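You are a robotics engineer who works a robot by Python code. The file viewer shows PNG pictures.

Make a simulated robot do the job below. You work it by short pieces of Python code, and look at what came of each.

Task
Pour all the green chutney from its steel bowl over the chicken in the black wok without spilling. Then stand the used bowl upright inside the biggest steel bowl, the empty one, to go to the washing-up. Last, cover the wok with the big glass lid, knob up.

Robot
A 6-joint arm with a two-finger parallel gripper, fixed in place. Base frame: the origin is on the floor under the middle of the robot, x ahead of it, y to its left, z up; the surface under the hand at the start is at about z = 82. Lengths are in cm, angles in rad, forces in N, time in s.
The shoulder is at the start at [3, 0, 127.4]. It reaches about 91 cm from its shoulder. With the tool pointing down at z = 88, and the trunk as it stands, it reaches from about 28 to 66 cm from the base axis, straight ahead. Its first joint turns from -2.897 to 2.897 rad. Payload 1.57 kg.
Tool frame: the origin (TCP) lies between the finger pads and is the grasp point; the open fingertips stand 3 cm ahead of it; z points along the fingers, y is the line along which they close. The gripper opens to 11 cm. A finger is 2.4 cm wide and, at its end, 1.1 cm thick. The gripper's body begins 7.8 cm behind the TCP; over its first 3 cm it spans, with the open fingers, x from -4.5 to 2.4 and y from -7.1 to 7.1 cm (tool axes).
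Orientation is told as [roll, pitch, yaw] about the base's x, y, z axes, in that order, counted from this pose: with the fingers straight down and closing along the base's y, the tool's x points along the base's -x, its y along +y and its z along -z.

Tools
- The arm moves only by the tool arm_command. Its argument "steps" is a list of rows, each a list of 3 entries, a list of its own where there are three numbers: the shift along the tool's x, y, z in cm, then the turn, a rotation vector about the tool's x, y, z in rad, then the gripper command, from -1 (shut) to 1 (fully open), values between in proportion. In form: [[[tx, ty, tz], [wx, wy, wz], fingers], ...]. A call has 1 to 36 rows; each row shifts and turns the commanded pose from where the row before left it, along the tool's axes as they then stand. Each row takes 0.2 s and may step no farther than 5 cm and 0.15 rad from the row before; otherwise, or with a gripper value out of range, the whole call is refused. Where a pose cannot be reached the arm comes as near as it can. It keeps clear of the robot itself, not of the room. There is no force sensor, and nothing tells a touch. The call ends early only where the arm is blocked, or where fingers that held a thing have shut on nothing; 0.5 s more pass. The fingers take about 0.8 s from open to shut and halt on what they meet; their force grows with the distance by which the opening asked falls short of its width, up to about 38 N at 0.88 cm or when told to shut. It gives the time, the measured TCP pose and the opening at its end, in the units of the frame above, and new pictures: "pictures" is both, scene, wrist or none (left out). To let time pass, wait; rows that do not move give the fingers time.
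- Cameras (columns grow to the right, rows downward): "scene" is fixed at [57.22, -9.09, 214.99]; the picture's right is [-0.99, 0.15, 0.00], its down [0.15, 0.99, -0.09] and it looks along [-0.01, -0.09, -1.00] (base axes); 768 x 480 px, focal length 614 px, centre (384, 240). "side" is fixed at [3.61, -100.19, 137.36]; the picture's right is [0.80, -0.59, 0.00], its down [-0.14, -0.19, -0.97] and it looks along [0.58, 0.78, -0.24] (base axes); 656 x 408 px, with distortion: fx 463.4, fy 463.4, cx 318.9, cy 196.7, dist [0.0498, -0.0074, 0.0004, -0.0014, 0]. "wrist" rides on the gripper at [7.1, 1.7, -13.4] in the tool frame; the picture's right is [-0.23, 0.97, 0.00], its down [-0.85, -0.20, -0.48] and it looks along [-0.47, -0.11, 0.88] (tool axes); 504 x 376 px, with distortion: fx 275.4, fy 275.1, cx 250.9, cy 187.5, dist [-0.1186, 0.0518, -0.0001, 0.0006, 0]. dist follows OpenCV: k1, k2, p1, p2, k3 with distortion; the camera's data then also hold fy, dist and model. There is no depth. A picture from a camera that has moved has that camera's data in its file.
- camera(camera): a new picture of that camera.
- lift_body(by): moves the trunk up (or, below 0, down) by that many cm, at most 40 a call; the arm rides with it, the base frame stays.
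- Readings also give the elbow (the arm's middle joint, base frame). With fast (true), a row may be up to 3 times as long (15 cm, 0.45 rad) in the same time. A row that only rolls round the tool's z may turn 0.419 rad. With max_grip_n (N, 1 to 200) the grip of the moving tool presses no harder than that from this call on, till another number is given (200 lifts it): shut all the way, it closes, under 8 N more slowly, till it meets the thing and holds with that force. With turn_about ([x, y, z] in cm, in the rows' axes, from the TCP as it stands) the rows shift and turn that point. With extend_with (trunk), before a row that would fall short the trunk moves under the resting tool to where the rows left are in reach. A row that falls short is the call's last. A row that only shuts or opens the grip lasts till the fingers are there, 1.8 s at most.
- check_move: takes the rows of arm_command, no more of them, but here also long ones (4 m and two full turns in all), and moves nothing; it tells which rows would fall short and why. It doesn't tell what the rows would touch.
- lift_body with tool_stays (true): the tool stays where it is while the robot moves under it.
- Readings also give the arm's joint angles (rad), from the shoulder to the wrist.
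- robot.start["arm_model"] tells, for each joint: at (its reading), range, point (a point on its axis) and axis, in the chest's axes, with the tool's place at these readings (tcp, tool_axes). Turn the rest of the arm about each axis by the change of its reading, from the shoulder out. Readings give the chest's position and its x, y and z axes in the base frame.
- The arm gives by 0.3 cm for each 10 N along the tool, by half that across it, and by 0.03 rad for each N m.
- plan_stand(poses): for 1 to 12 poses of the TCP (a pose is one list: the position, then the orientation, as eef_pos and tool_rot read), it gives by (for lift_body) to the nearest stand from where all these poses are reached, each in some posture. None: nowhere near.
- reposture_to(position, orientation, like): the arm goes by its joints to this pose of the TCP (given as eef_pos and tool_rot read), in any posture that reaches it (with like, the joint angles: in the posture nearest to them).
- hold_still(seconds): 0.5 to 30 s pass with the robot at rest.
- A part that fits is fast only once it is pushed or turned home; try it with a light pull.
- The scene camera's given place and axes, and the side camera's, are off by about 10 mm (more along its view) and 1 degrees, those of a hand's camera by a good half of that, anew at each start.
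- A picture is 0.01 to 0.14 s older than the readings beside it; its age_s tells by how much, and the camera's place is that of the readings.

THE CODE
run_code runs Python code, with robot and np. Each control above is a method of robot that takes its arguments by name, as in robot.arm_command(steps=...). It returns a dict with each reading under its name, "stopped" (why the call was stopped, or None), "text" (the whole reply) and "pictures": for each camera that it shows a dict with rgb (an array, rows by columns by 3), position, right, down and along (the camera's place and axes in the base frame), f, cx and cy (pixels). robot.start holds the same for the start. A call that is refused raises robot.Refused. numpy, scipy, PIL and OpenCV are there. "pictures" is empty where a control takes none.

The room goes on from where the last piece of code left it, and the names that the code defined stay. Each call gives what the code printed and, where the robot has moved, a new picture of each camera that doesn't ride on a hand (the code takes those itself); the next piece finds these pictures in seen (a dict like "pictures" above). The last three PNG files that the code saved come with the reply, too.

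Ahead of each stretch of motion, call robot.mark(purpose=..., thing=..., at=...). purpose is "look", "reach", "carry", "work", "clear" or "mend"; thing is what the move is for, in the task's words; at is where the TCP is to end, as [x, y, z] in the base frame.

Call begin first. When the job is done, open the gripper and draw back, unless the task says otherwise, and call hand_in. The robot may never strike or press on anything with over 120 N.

Request:
begin()

```text
The code runs in /workdir/runs/start0.
time: 0.0
eef_pos: [41.66, -32.08, 142.45]
tool_rot: [0.001, -0.001, -0.002]
grip_width: 10.99
joint angles: [0.691, 0.534, 0.0, 0.778, -0.848, 2.313, -1.539]
elbow: [18.93, -12.93, 155.01]
trunk travel left (down, up): [-26.7, 32.3]
chest position: [0.01, 0.04, 127.38]
chest axes: [[1.0, -0.0002, 0.0], [0.0002, 1.0, 0.0], [0.0, 0.0, 1.0]]
at 0 s; pictures: scene, side
```

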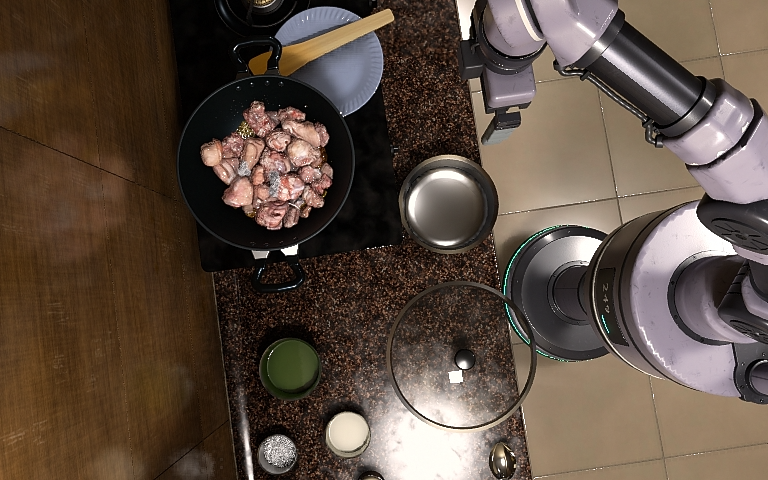

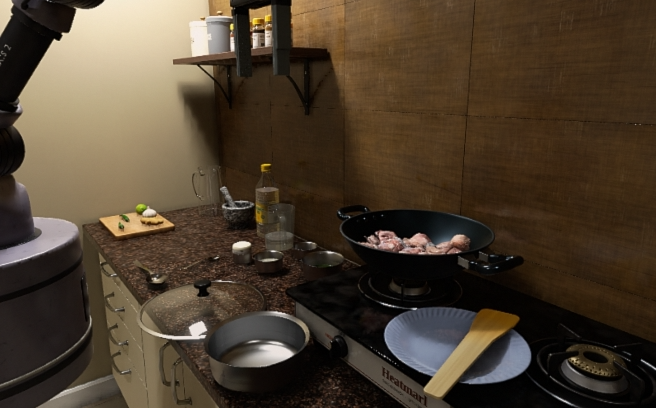

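```python
import cv2, json
from PIL import Image
s=robot.start
for k,v in s.items():
    if k!='pictures': print(k,':',v)
print(s['pictures'].keys())
for k,p in s['pictures'].items():
    print(k,{a:b for a,b in p.items() if a!='rgb'})
w=robot.camera(camera='wrist')
print(w['text'])
p=w['pictures']['wrist']
print({a:b for a,b in p.items() if a!='rgb'})
W0=p
SC0=s['pictures']['scene']; SD0=s['pictures']['side']
Image.fromarray(p['rgb']).resize((1008,752),Image.LANCZOS).save('w0.png')
Image.fromarray(SC0['rgb']).resize((1536,960),Image.LANCZOS).save('sc0.png')
Image.fromarray(SD0['rgb']).resize((1640,1020),Image.LANCZOS).save('sd0.png')
```

```text
stopped : None
text : time: 0.0
eef_pos: [41.66, -32.08, 142.45]
tool_rot: [0.001, -0.001, -0.002]
grip_width: 10.99
joint angles: [0.691, 0.534, 0.0, 0.778, -0.848, 2.313, -1.539]
elbow: [18.93, -12.93, 155.01]
trunk travel left (down, up): [-26.7, 32.3]
chest position: [0.01, 0.04, 127.38]
chest axes: [[1.0, -0.0002, 0.0], [0.0002, 1.0, 0.0], [0.0, 0.0, 1.0]]
time : 0.0
eef_pos : [41.66, -32.08, 142.45]
tool_rot : [0.001, -0.001, -0.002]
grip_width : 10.99
joint angles : [0.691, 0.534, 0.0, 0.778, -0.848, 2.313, -1.539]
elbow : [18.93, -12.93, 155.01]
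trunk travel left (down, up) : [-26.7, 32.3]
chest position : [0.01, 0.04, 127.38]
chest axes : [[1.0, -0.0002, 0.0], [0.0002, 1.0, 0.0], [0.0, 0.0, 1.0]]
arm_model : {'at': [0.69185, 0.5339, 0.0, 0.77772, -0.84823, 2.31169, -1.53938], 'range': [[-2.86234, 2.86234], [-1.46608, 2.05949], [0.0, 0.0], [0.03491, 2.56563], [-2.86234, 2.86234], [-2.86234, 2.86234], [-3.00197, 3.00197]], 'point': [[3.0, 0.0, -16.19], [3.0, 0.0, 0.0], [7.03, -3.34, 8.86], [18.87, -13.15, 27.69], [25.69, -18.8, 33.81], [41.73, -32.08, 39.34], [41.73, -32.08, 32.34]], 'axis': [[0.0, 0.0, -1.0], [0.638, 0.7701, 0.0], [0.0, 0.0, 0.0], [0.638, 0.7701, 0.0], [0.7443, -0.6166, 0.2564], [0.8659, 0.0264, -0.4996], [0.0007, 0.0002, -1.0]], 'slides': [False, False, False, False, False, False, False], 'tcp': [41.75, -32.08, 15.04], 'tool_axes': [[-1.0, 0.001, -0.0007], [0.001, 1.0, 0.0002], [0.0007, 0.0002, -1.0]]}
dict_keys(['scene', 'wrist', 'side'])
scene {'position': array([ 57.22,  -9.09, 214.99]), 'right': array([-0.9892,  0.1466,  0.    ]), 'down': array([ 0.1461,  0.9855, -0.0868]), 'along': array([-0.0127, -0.0859, -0.9962]), 'f': 614.5, 'cx': 384.0, 'cy': 240.0, 'age_s': 0.08}
wrist {'position': array([ 34.64, -30.35, 155.77]), 'right': array([ 2.283e-01,  9.736e-01, -6.000e-04]), 'down': array([ 0.8541, -0.1999,  0.4802]), 'along': array([ 0.4674, -0.1101, -0.8772]), 'f': 275.4, 'cx': 250.9, 'cy': 187.5, 'fy': 275.1, 'dist': array([-1.186e-01,  5.180e-02, -1.000e-04,  6.000e-04,  0.000e+00]), 'model': 'radial', 'age_s': 0.086}
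side {'position': array([   3.61, -100.19,  137.36]), 'right': array([ 0.8047, -0.5937,  0.    ]), 'down': array([-0.1405, -0.1904, -0.9716]), 'along': array([ 0.5768,  0.7819, -0.2366]), 'f': 463.4, 'cx': 318.9, 'cy': 196.7, 'fy': 463.4, 'dist': array([ 0.0498, -0.0074,  0.0004, -0.0014,  0.    ]), 'model': 'radial', 'age_s': 0.093}
taken
{'position': array([ 34.64, -30.35, 155.77]), 'right': array([ 2.283e-01,  9.736e-01, -6.000e-04]), 'down': array([ 0.8541, -0.1999,  0.4802]), 'along': array([ 0.4674, -0.1101, -0.8772]), 'f': 275.4, 'cx': 250.9, 'cy': 187.5, 'fy': 275.1, 'dist': array([-1.186e-01,  5.180e-02, -1.000e-04,  6.000e-04,  0.000e+00]), 'model': 'radial', 'age_s': 0.086}
at 0 s; pictures: w0.png, sc0.png, sd0.png
```

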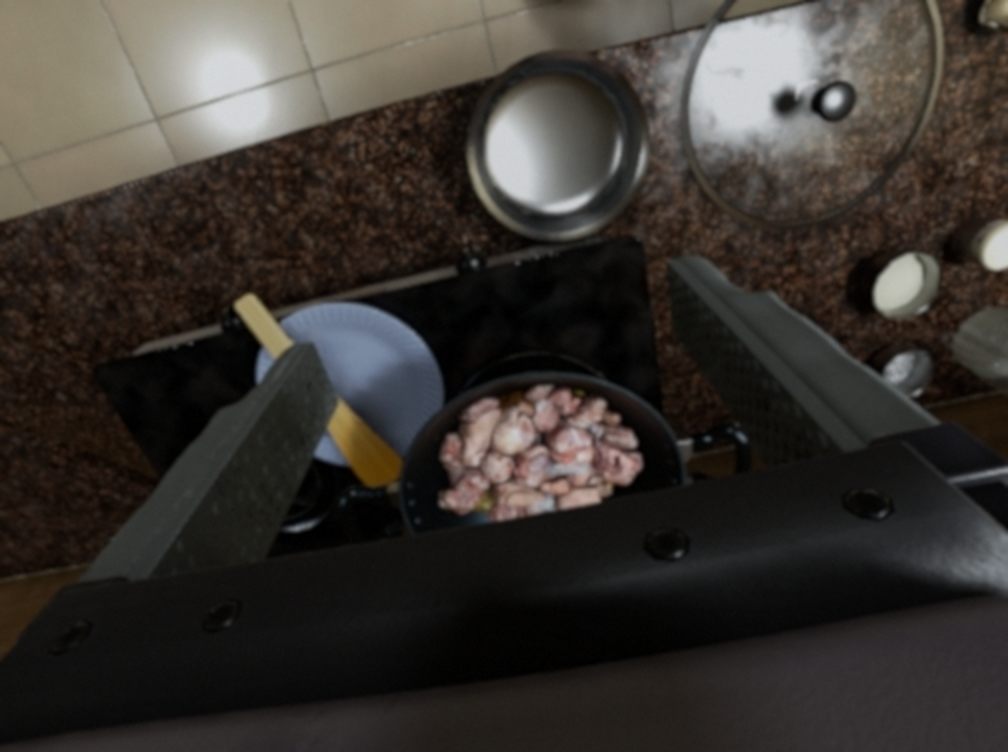

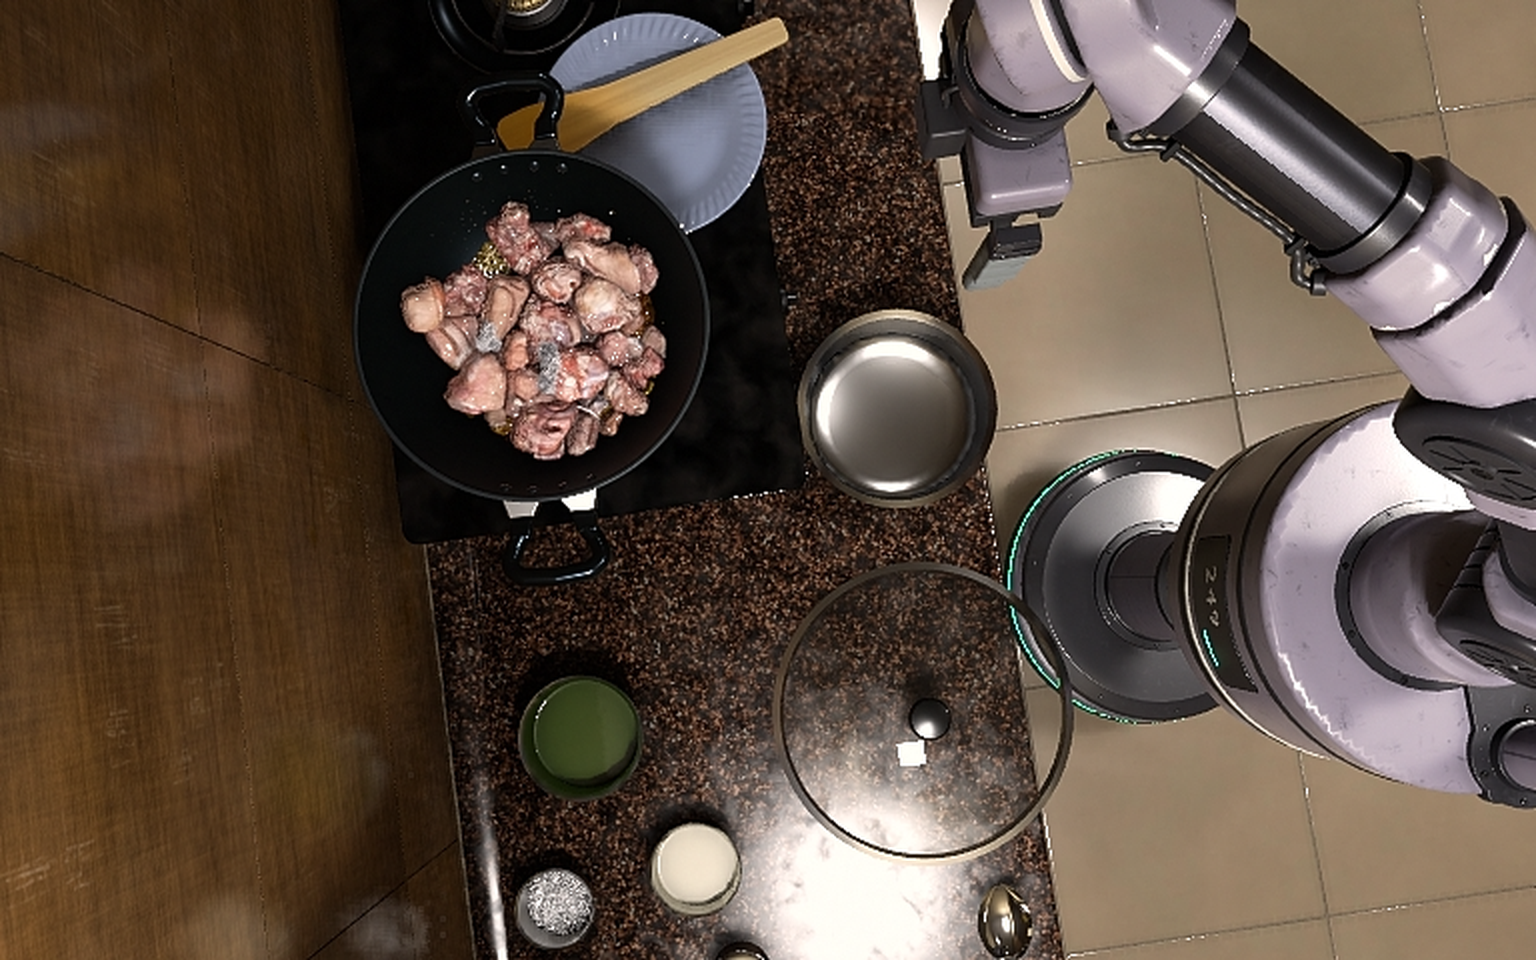

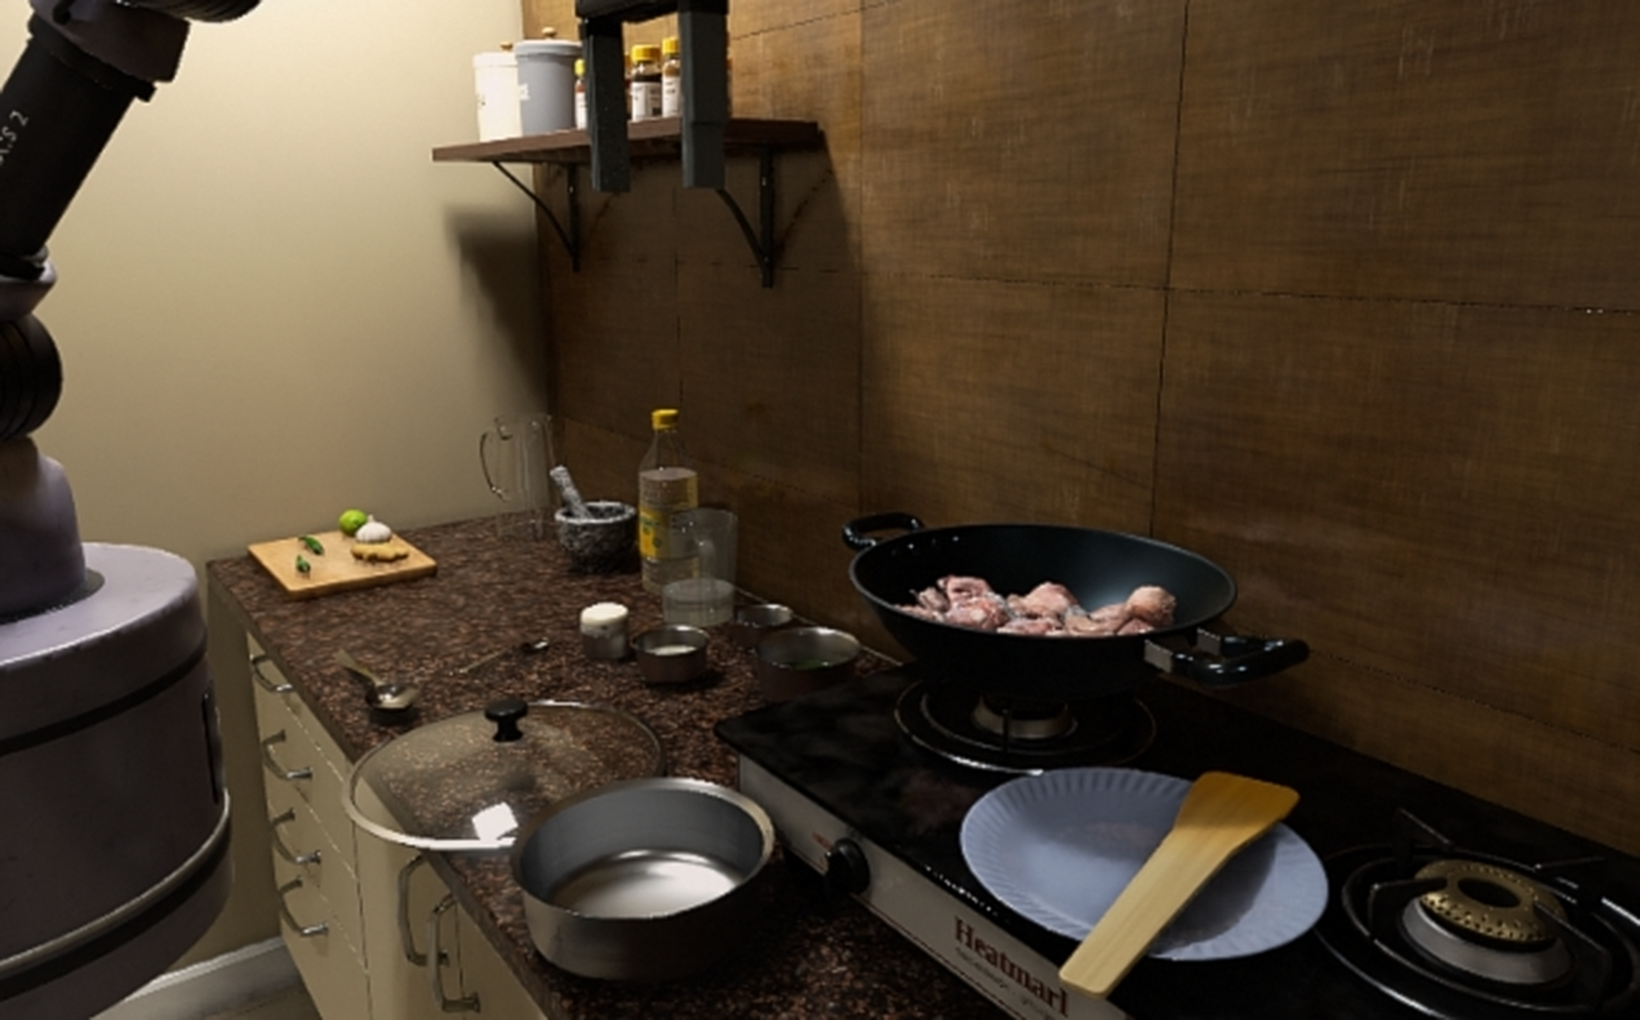

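```python
from scipy.optimize import least_squares
from scipy.spatial.transform import Rotation as Rot
def camR(p): 
    M=np.array([p['right'],p['down'],p['along']],float)
    u,_,vt=np.linalg.svd(M); return u@vt
def proj(p,X):
    X=np.atleast_2d(np.array(X,float)); c=(X-p['position'])@camR(p).T
    x=c[:,0]/c[:,2]; y=c[:,1]/c[:,2]
    if 'dist' in p:
        k1,k2,p1,p2,k3=p['dist']; r2=x*x+y*y; f=1+k1*r2+k2*r2**2+k3*r2**3
        x,y=x*f+2*p1*x*y+p2*(r2+2*x*x), y*f+p1*(r2+2*y*y)+2*p2*x*y
    return np.stack([p['f']*x+p['cx'],p.get('fy',p['f'])*y+p['cy']],1)
def ray(p,uv):
    uv=np.atleast_2d(np.array(uv,float))
    K=np.array([[p['f'],0,p['cx']],[0,p.get('fy',p['f']),p['cy']],[0,0,1]])
    n=cv2.undistortPoints(uv.reshape(-1,1,2),K,np.array(p.get('dist',np.zeros(5)),float)).reshape(-1,2)
    d=np.c_[n,np.ones(len(n))]@camR(p); return d/np.linalg.norm(d,axis=1,keepdims=True)
def onz(p,uv,z):
    d=ray(p,uv); t=(z-p['position'][2])/d[:,2]; return p['position']+d*t[:,None]
def tri(obs):
    A=np.zeros((3,3));b=np.zeros(3)
    for p,uv in obs:
        d=ray(p,uv)[0];M=np.eye(3)-np.outer(d,d);A+=M;b+=M@p['position']
    X=np.linalg.solve(A,b); return X,[np.round(proj(p,X)[0]-uv,1) for p,uv in obs]
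def crop(p,x0,y0,x1,y1,k,name,gamma=0.6,pts=None,grid=10):
    im=p['rgb'][y0:y1,x0:x1].astype(float)/255
    im=(im**gamma*255).astype(np.uint8)
    im=cv2.resize(im,None,fx=k,fy=k,interpolation=cv2.INTER_CUBIC).copy()
    if grid:
        for x in range((x0//grid+1)*grid,x1,grid):
            X=int((x-x0+.5)*k); cv2.line(im,(X,0),(X,8),(255,255,0),1); cv2.putText(im,str(x),(X-12,20),0,0.38,(255,255,0),1)
        for y in range((y0//grid+1)*grid,y1,grid):
            Y=int((y-y0+.5)*k); cv2.line(im,(0,Y),(8,Y),(255,255,0),1); cv2.putText(im,str(y),(10,Y+4),0,0.38,(255,255,0),1)
    if pts is not None:
        for P,c in pts:
            for u,v in P:
                cv2.circle(im,(int((u-x0+.5)*k),int((v-y0+.5)*k)),1,c,-1)
    Image.fromarray(im).save(name)
def avg(cam,n=8):
    ps=[robot.camera(camera=cam)['pictures'][cam] for i in range(n)]
    q=dict(ps[0]); q['rgb']=np.mean([a['rgb'] for a in ps],0); return q
SDa=avg('side',4); SCa=avg('scene',4); Wa=avg('wrist',4)
crop(SDa,225,195,365,295,10,'a.png')
crop(SDa,130,265,320,400,8,'b.png')
crop(SCa,240,320,400,480,7,'c.png')
```

```text
at 0 s; pictures: a.png, b.png, c.png
```

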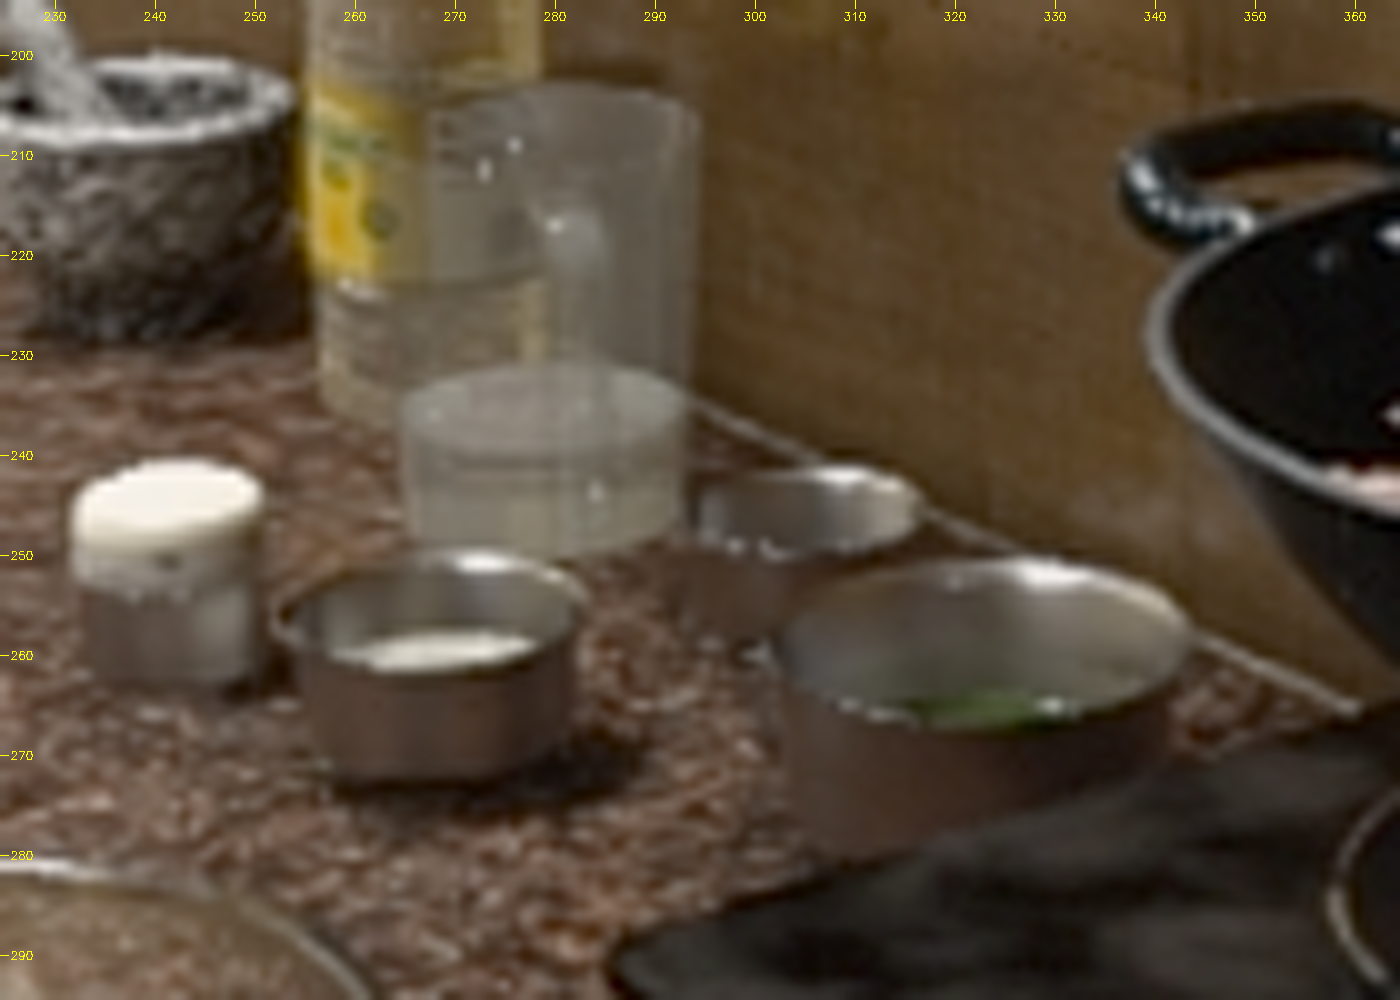

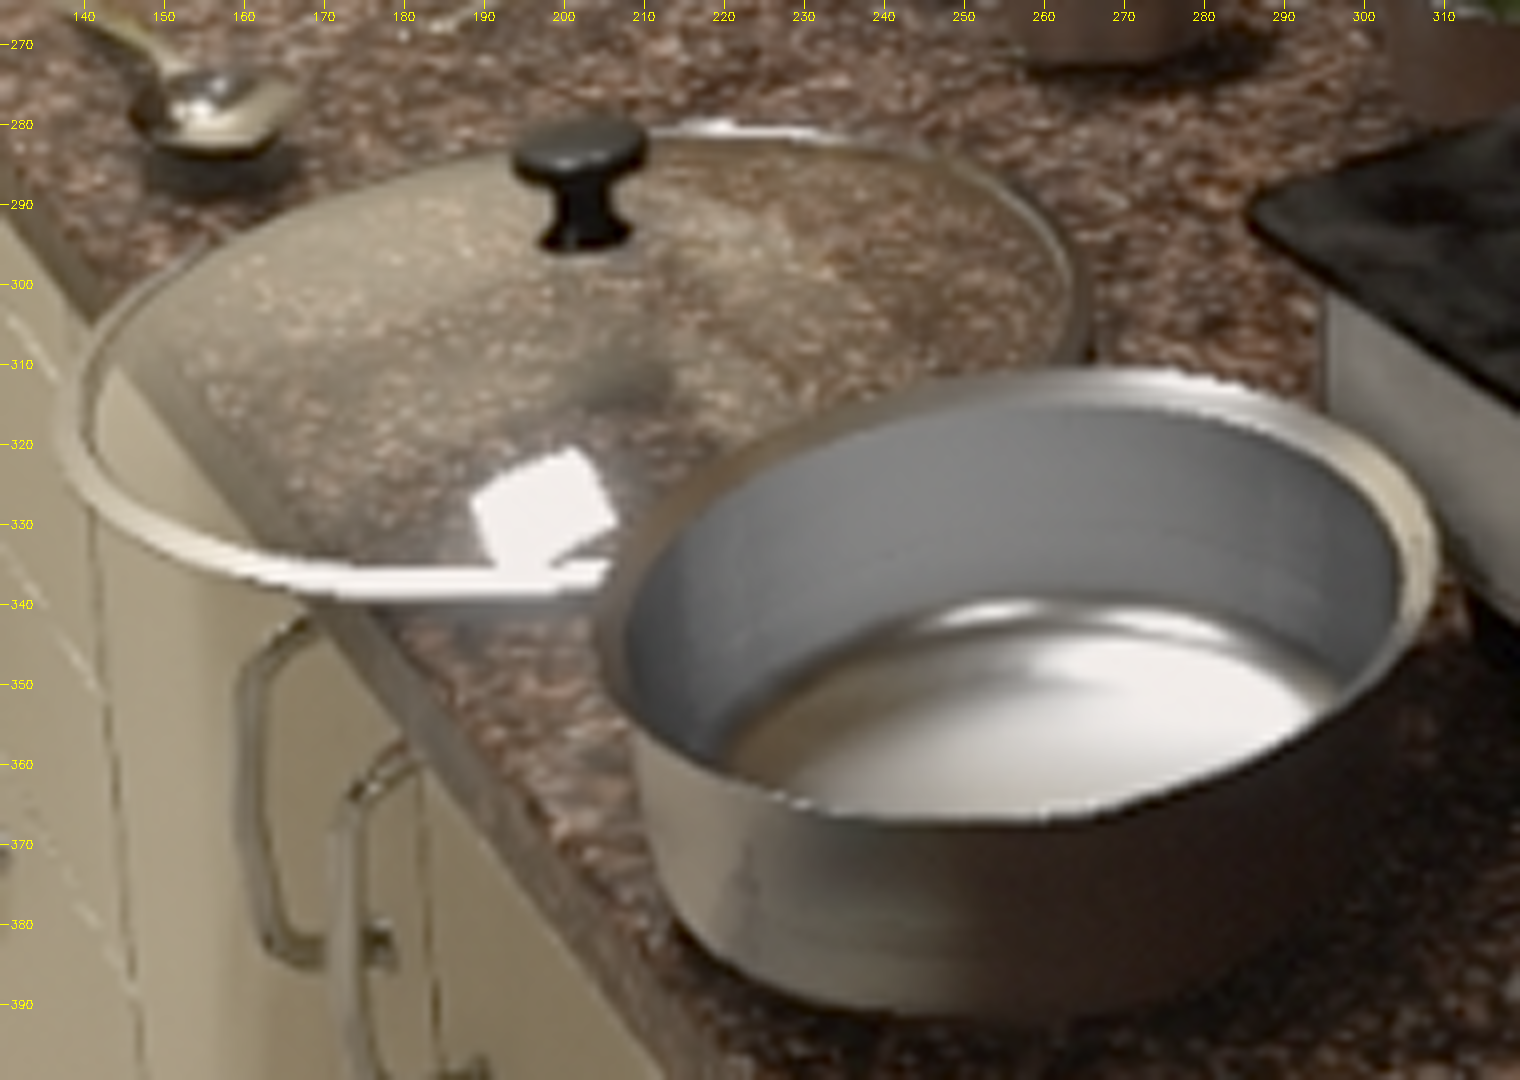

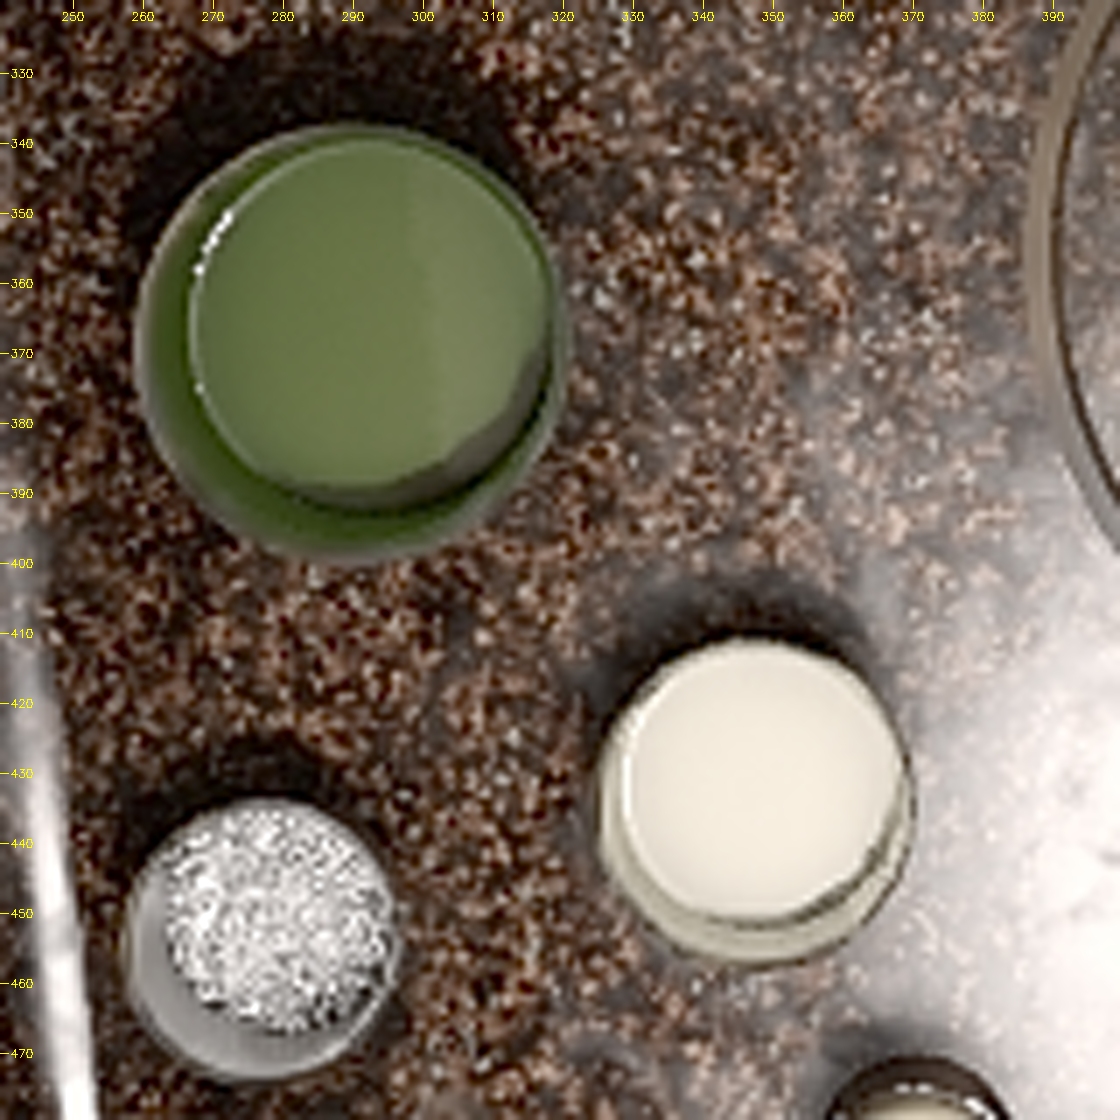

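```python
crop(SDa,325,190,535,320,7,'a.png')
crop(SCa,375,145,550,440,5,'b.png')
crop(SCa,165,25,410,305,5,'c.png')
```

```text
at 0 s; pictures: a.png, b.png, c.png
```

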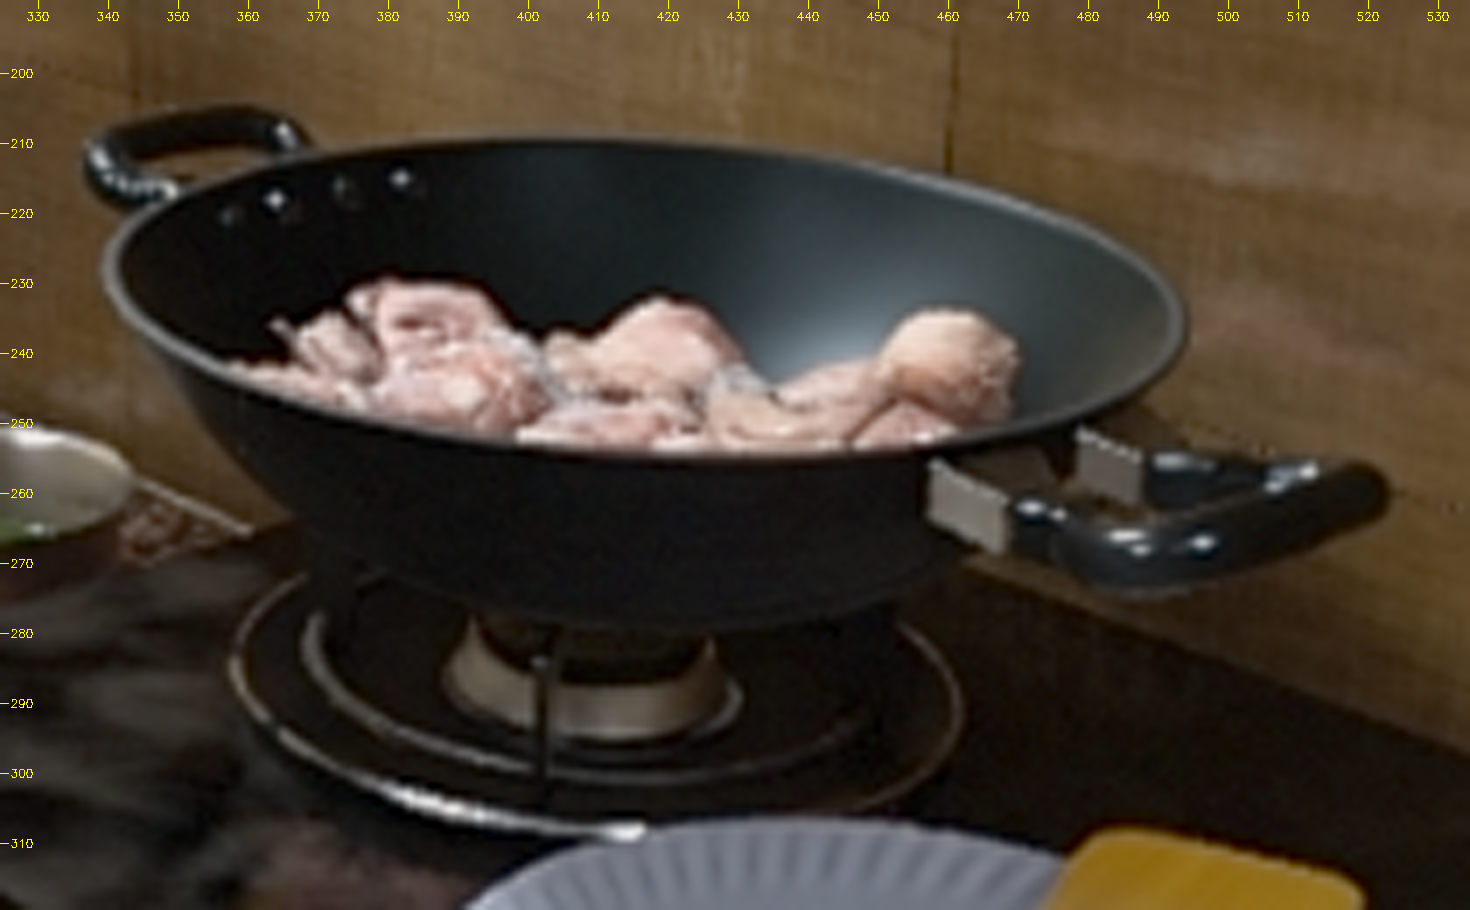

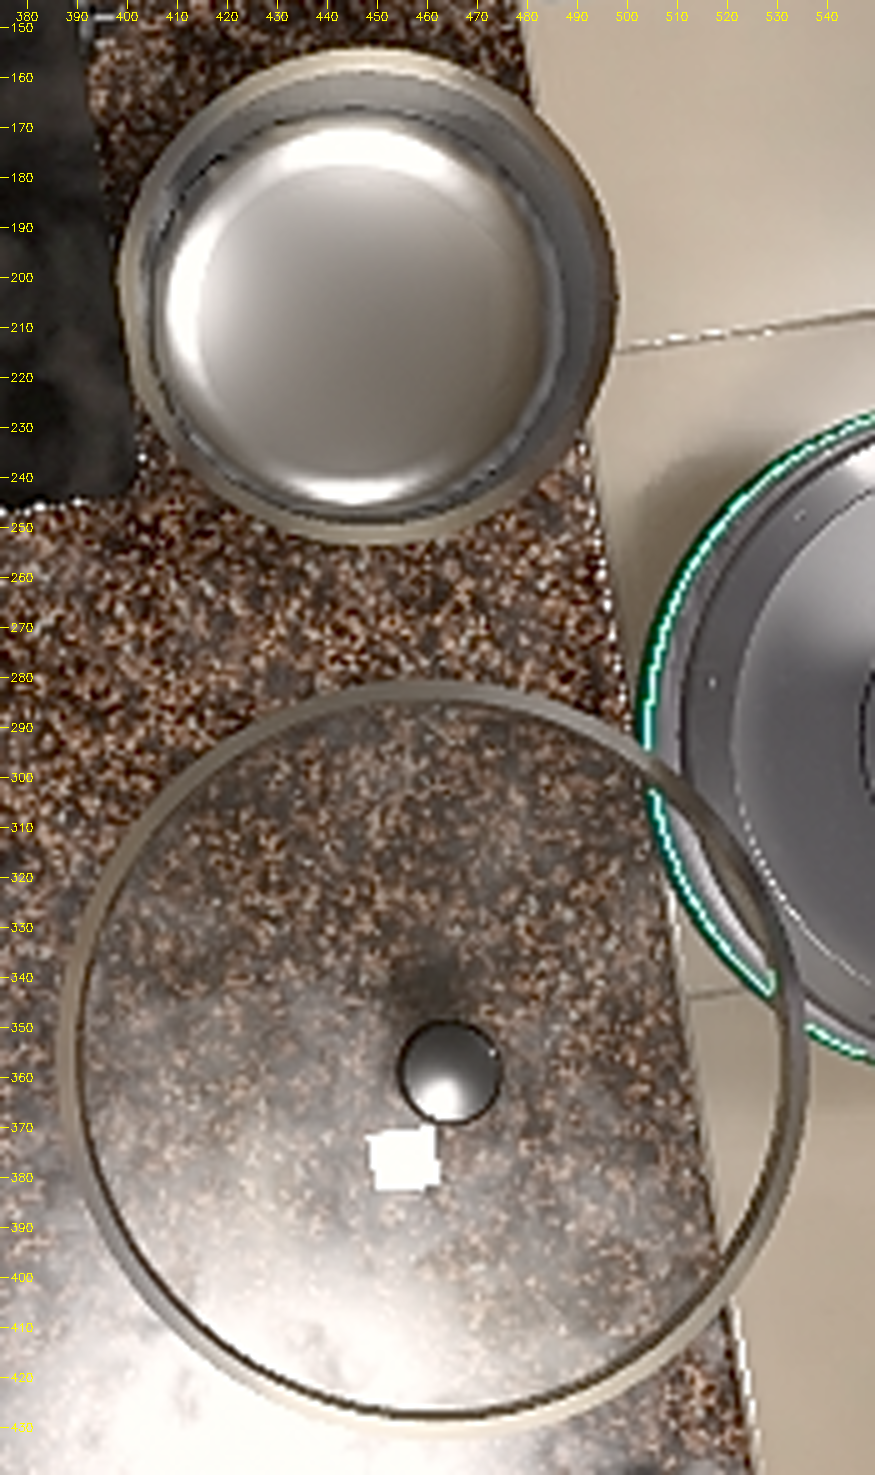

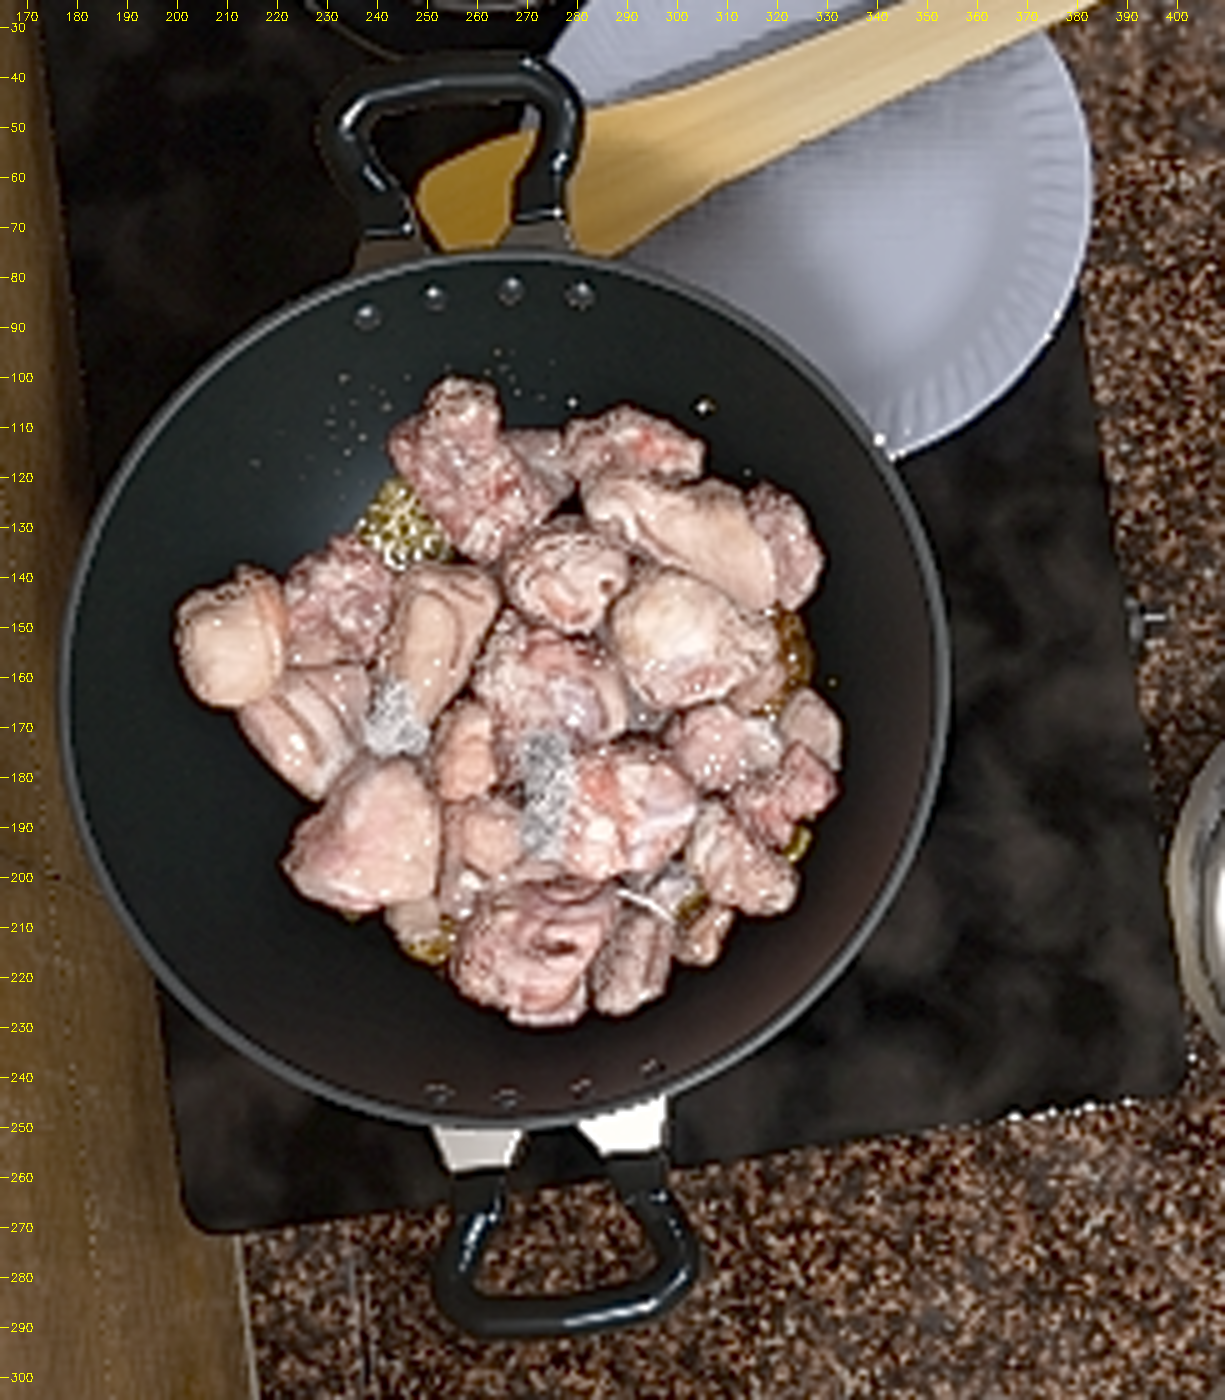

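```python
crop(Wa,220,0,504,250,5,'a.png')
crop(SDa,215,0,305,90,10,'b.png')
crop(SCa,450,20,560,160,8,'c.png')
```

```text
at 0 s; pictures: a.png, b.png, c.png
```

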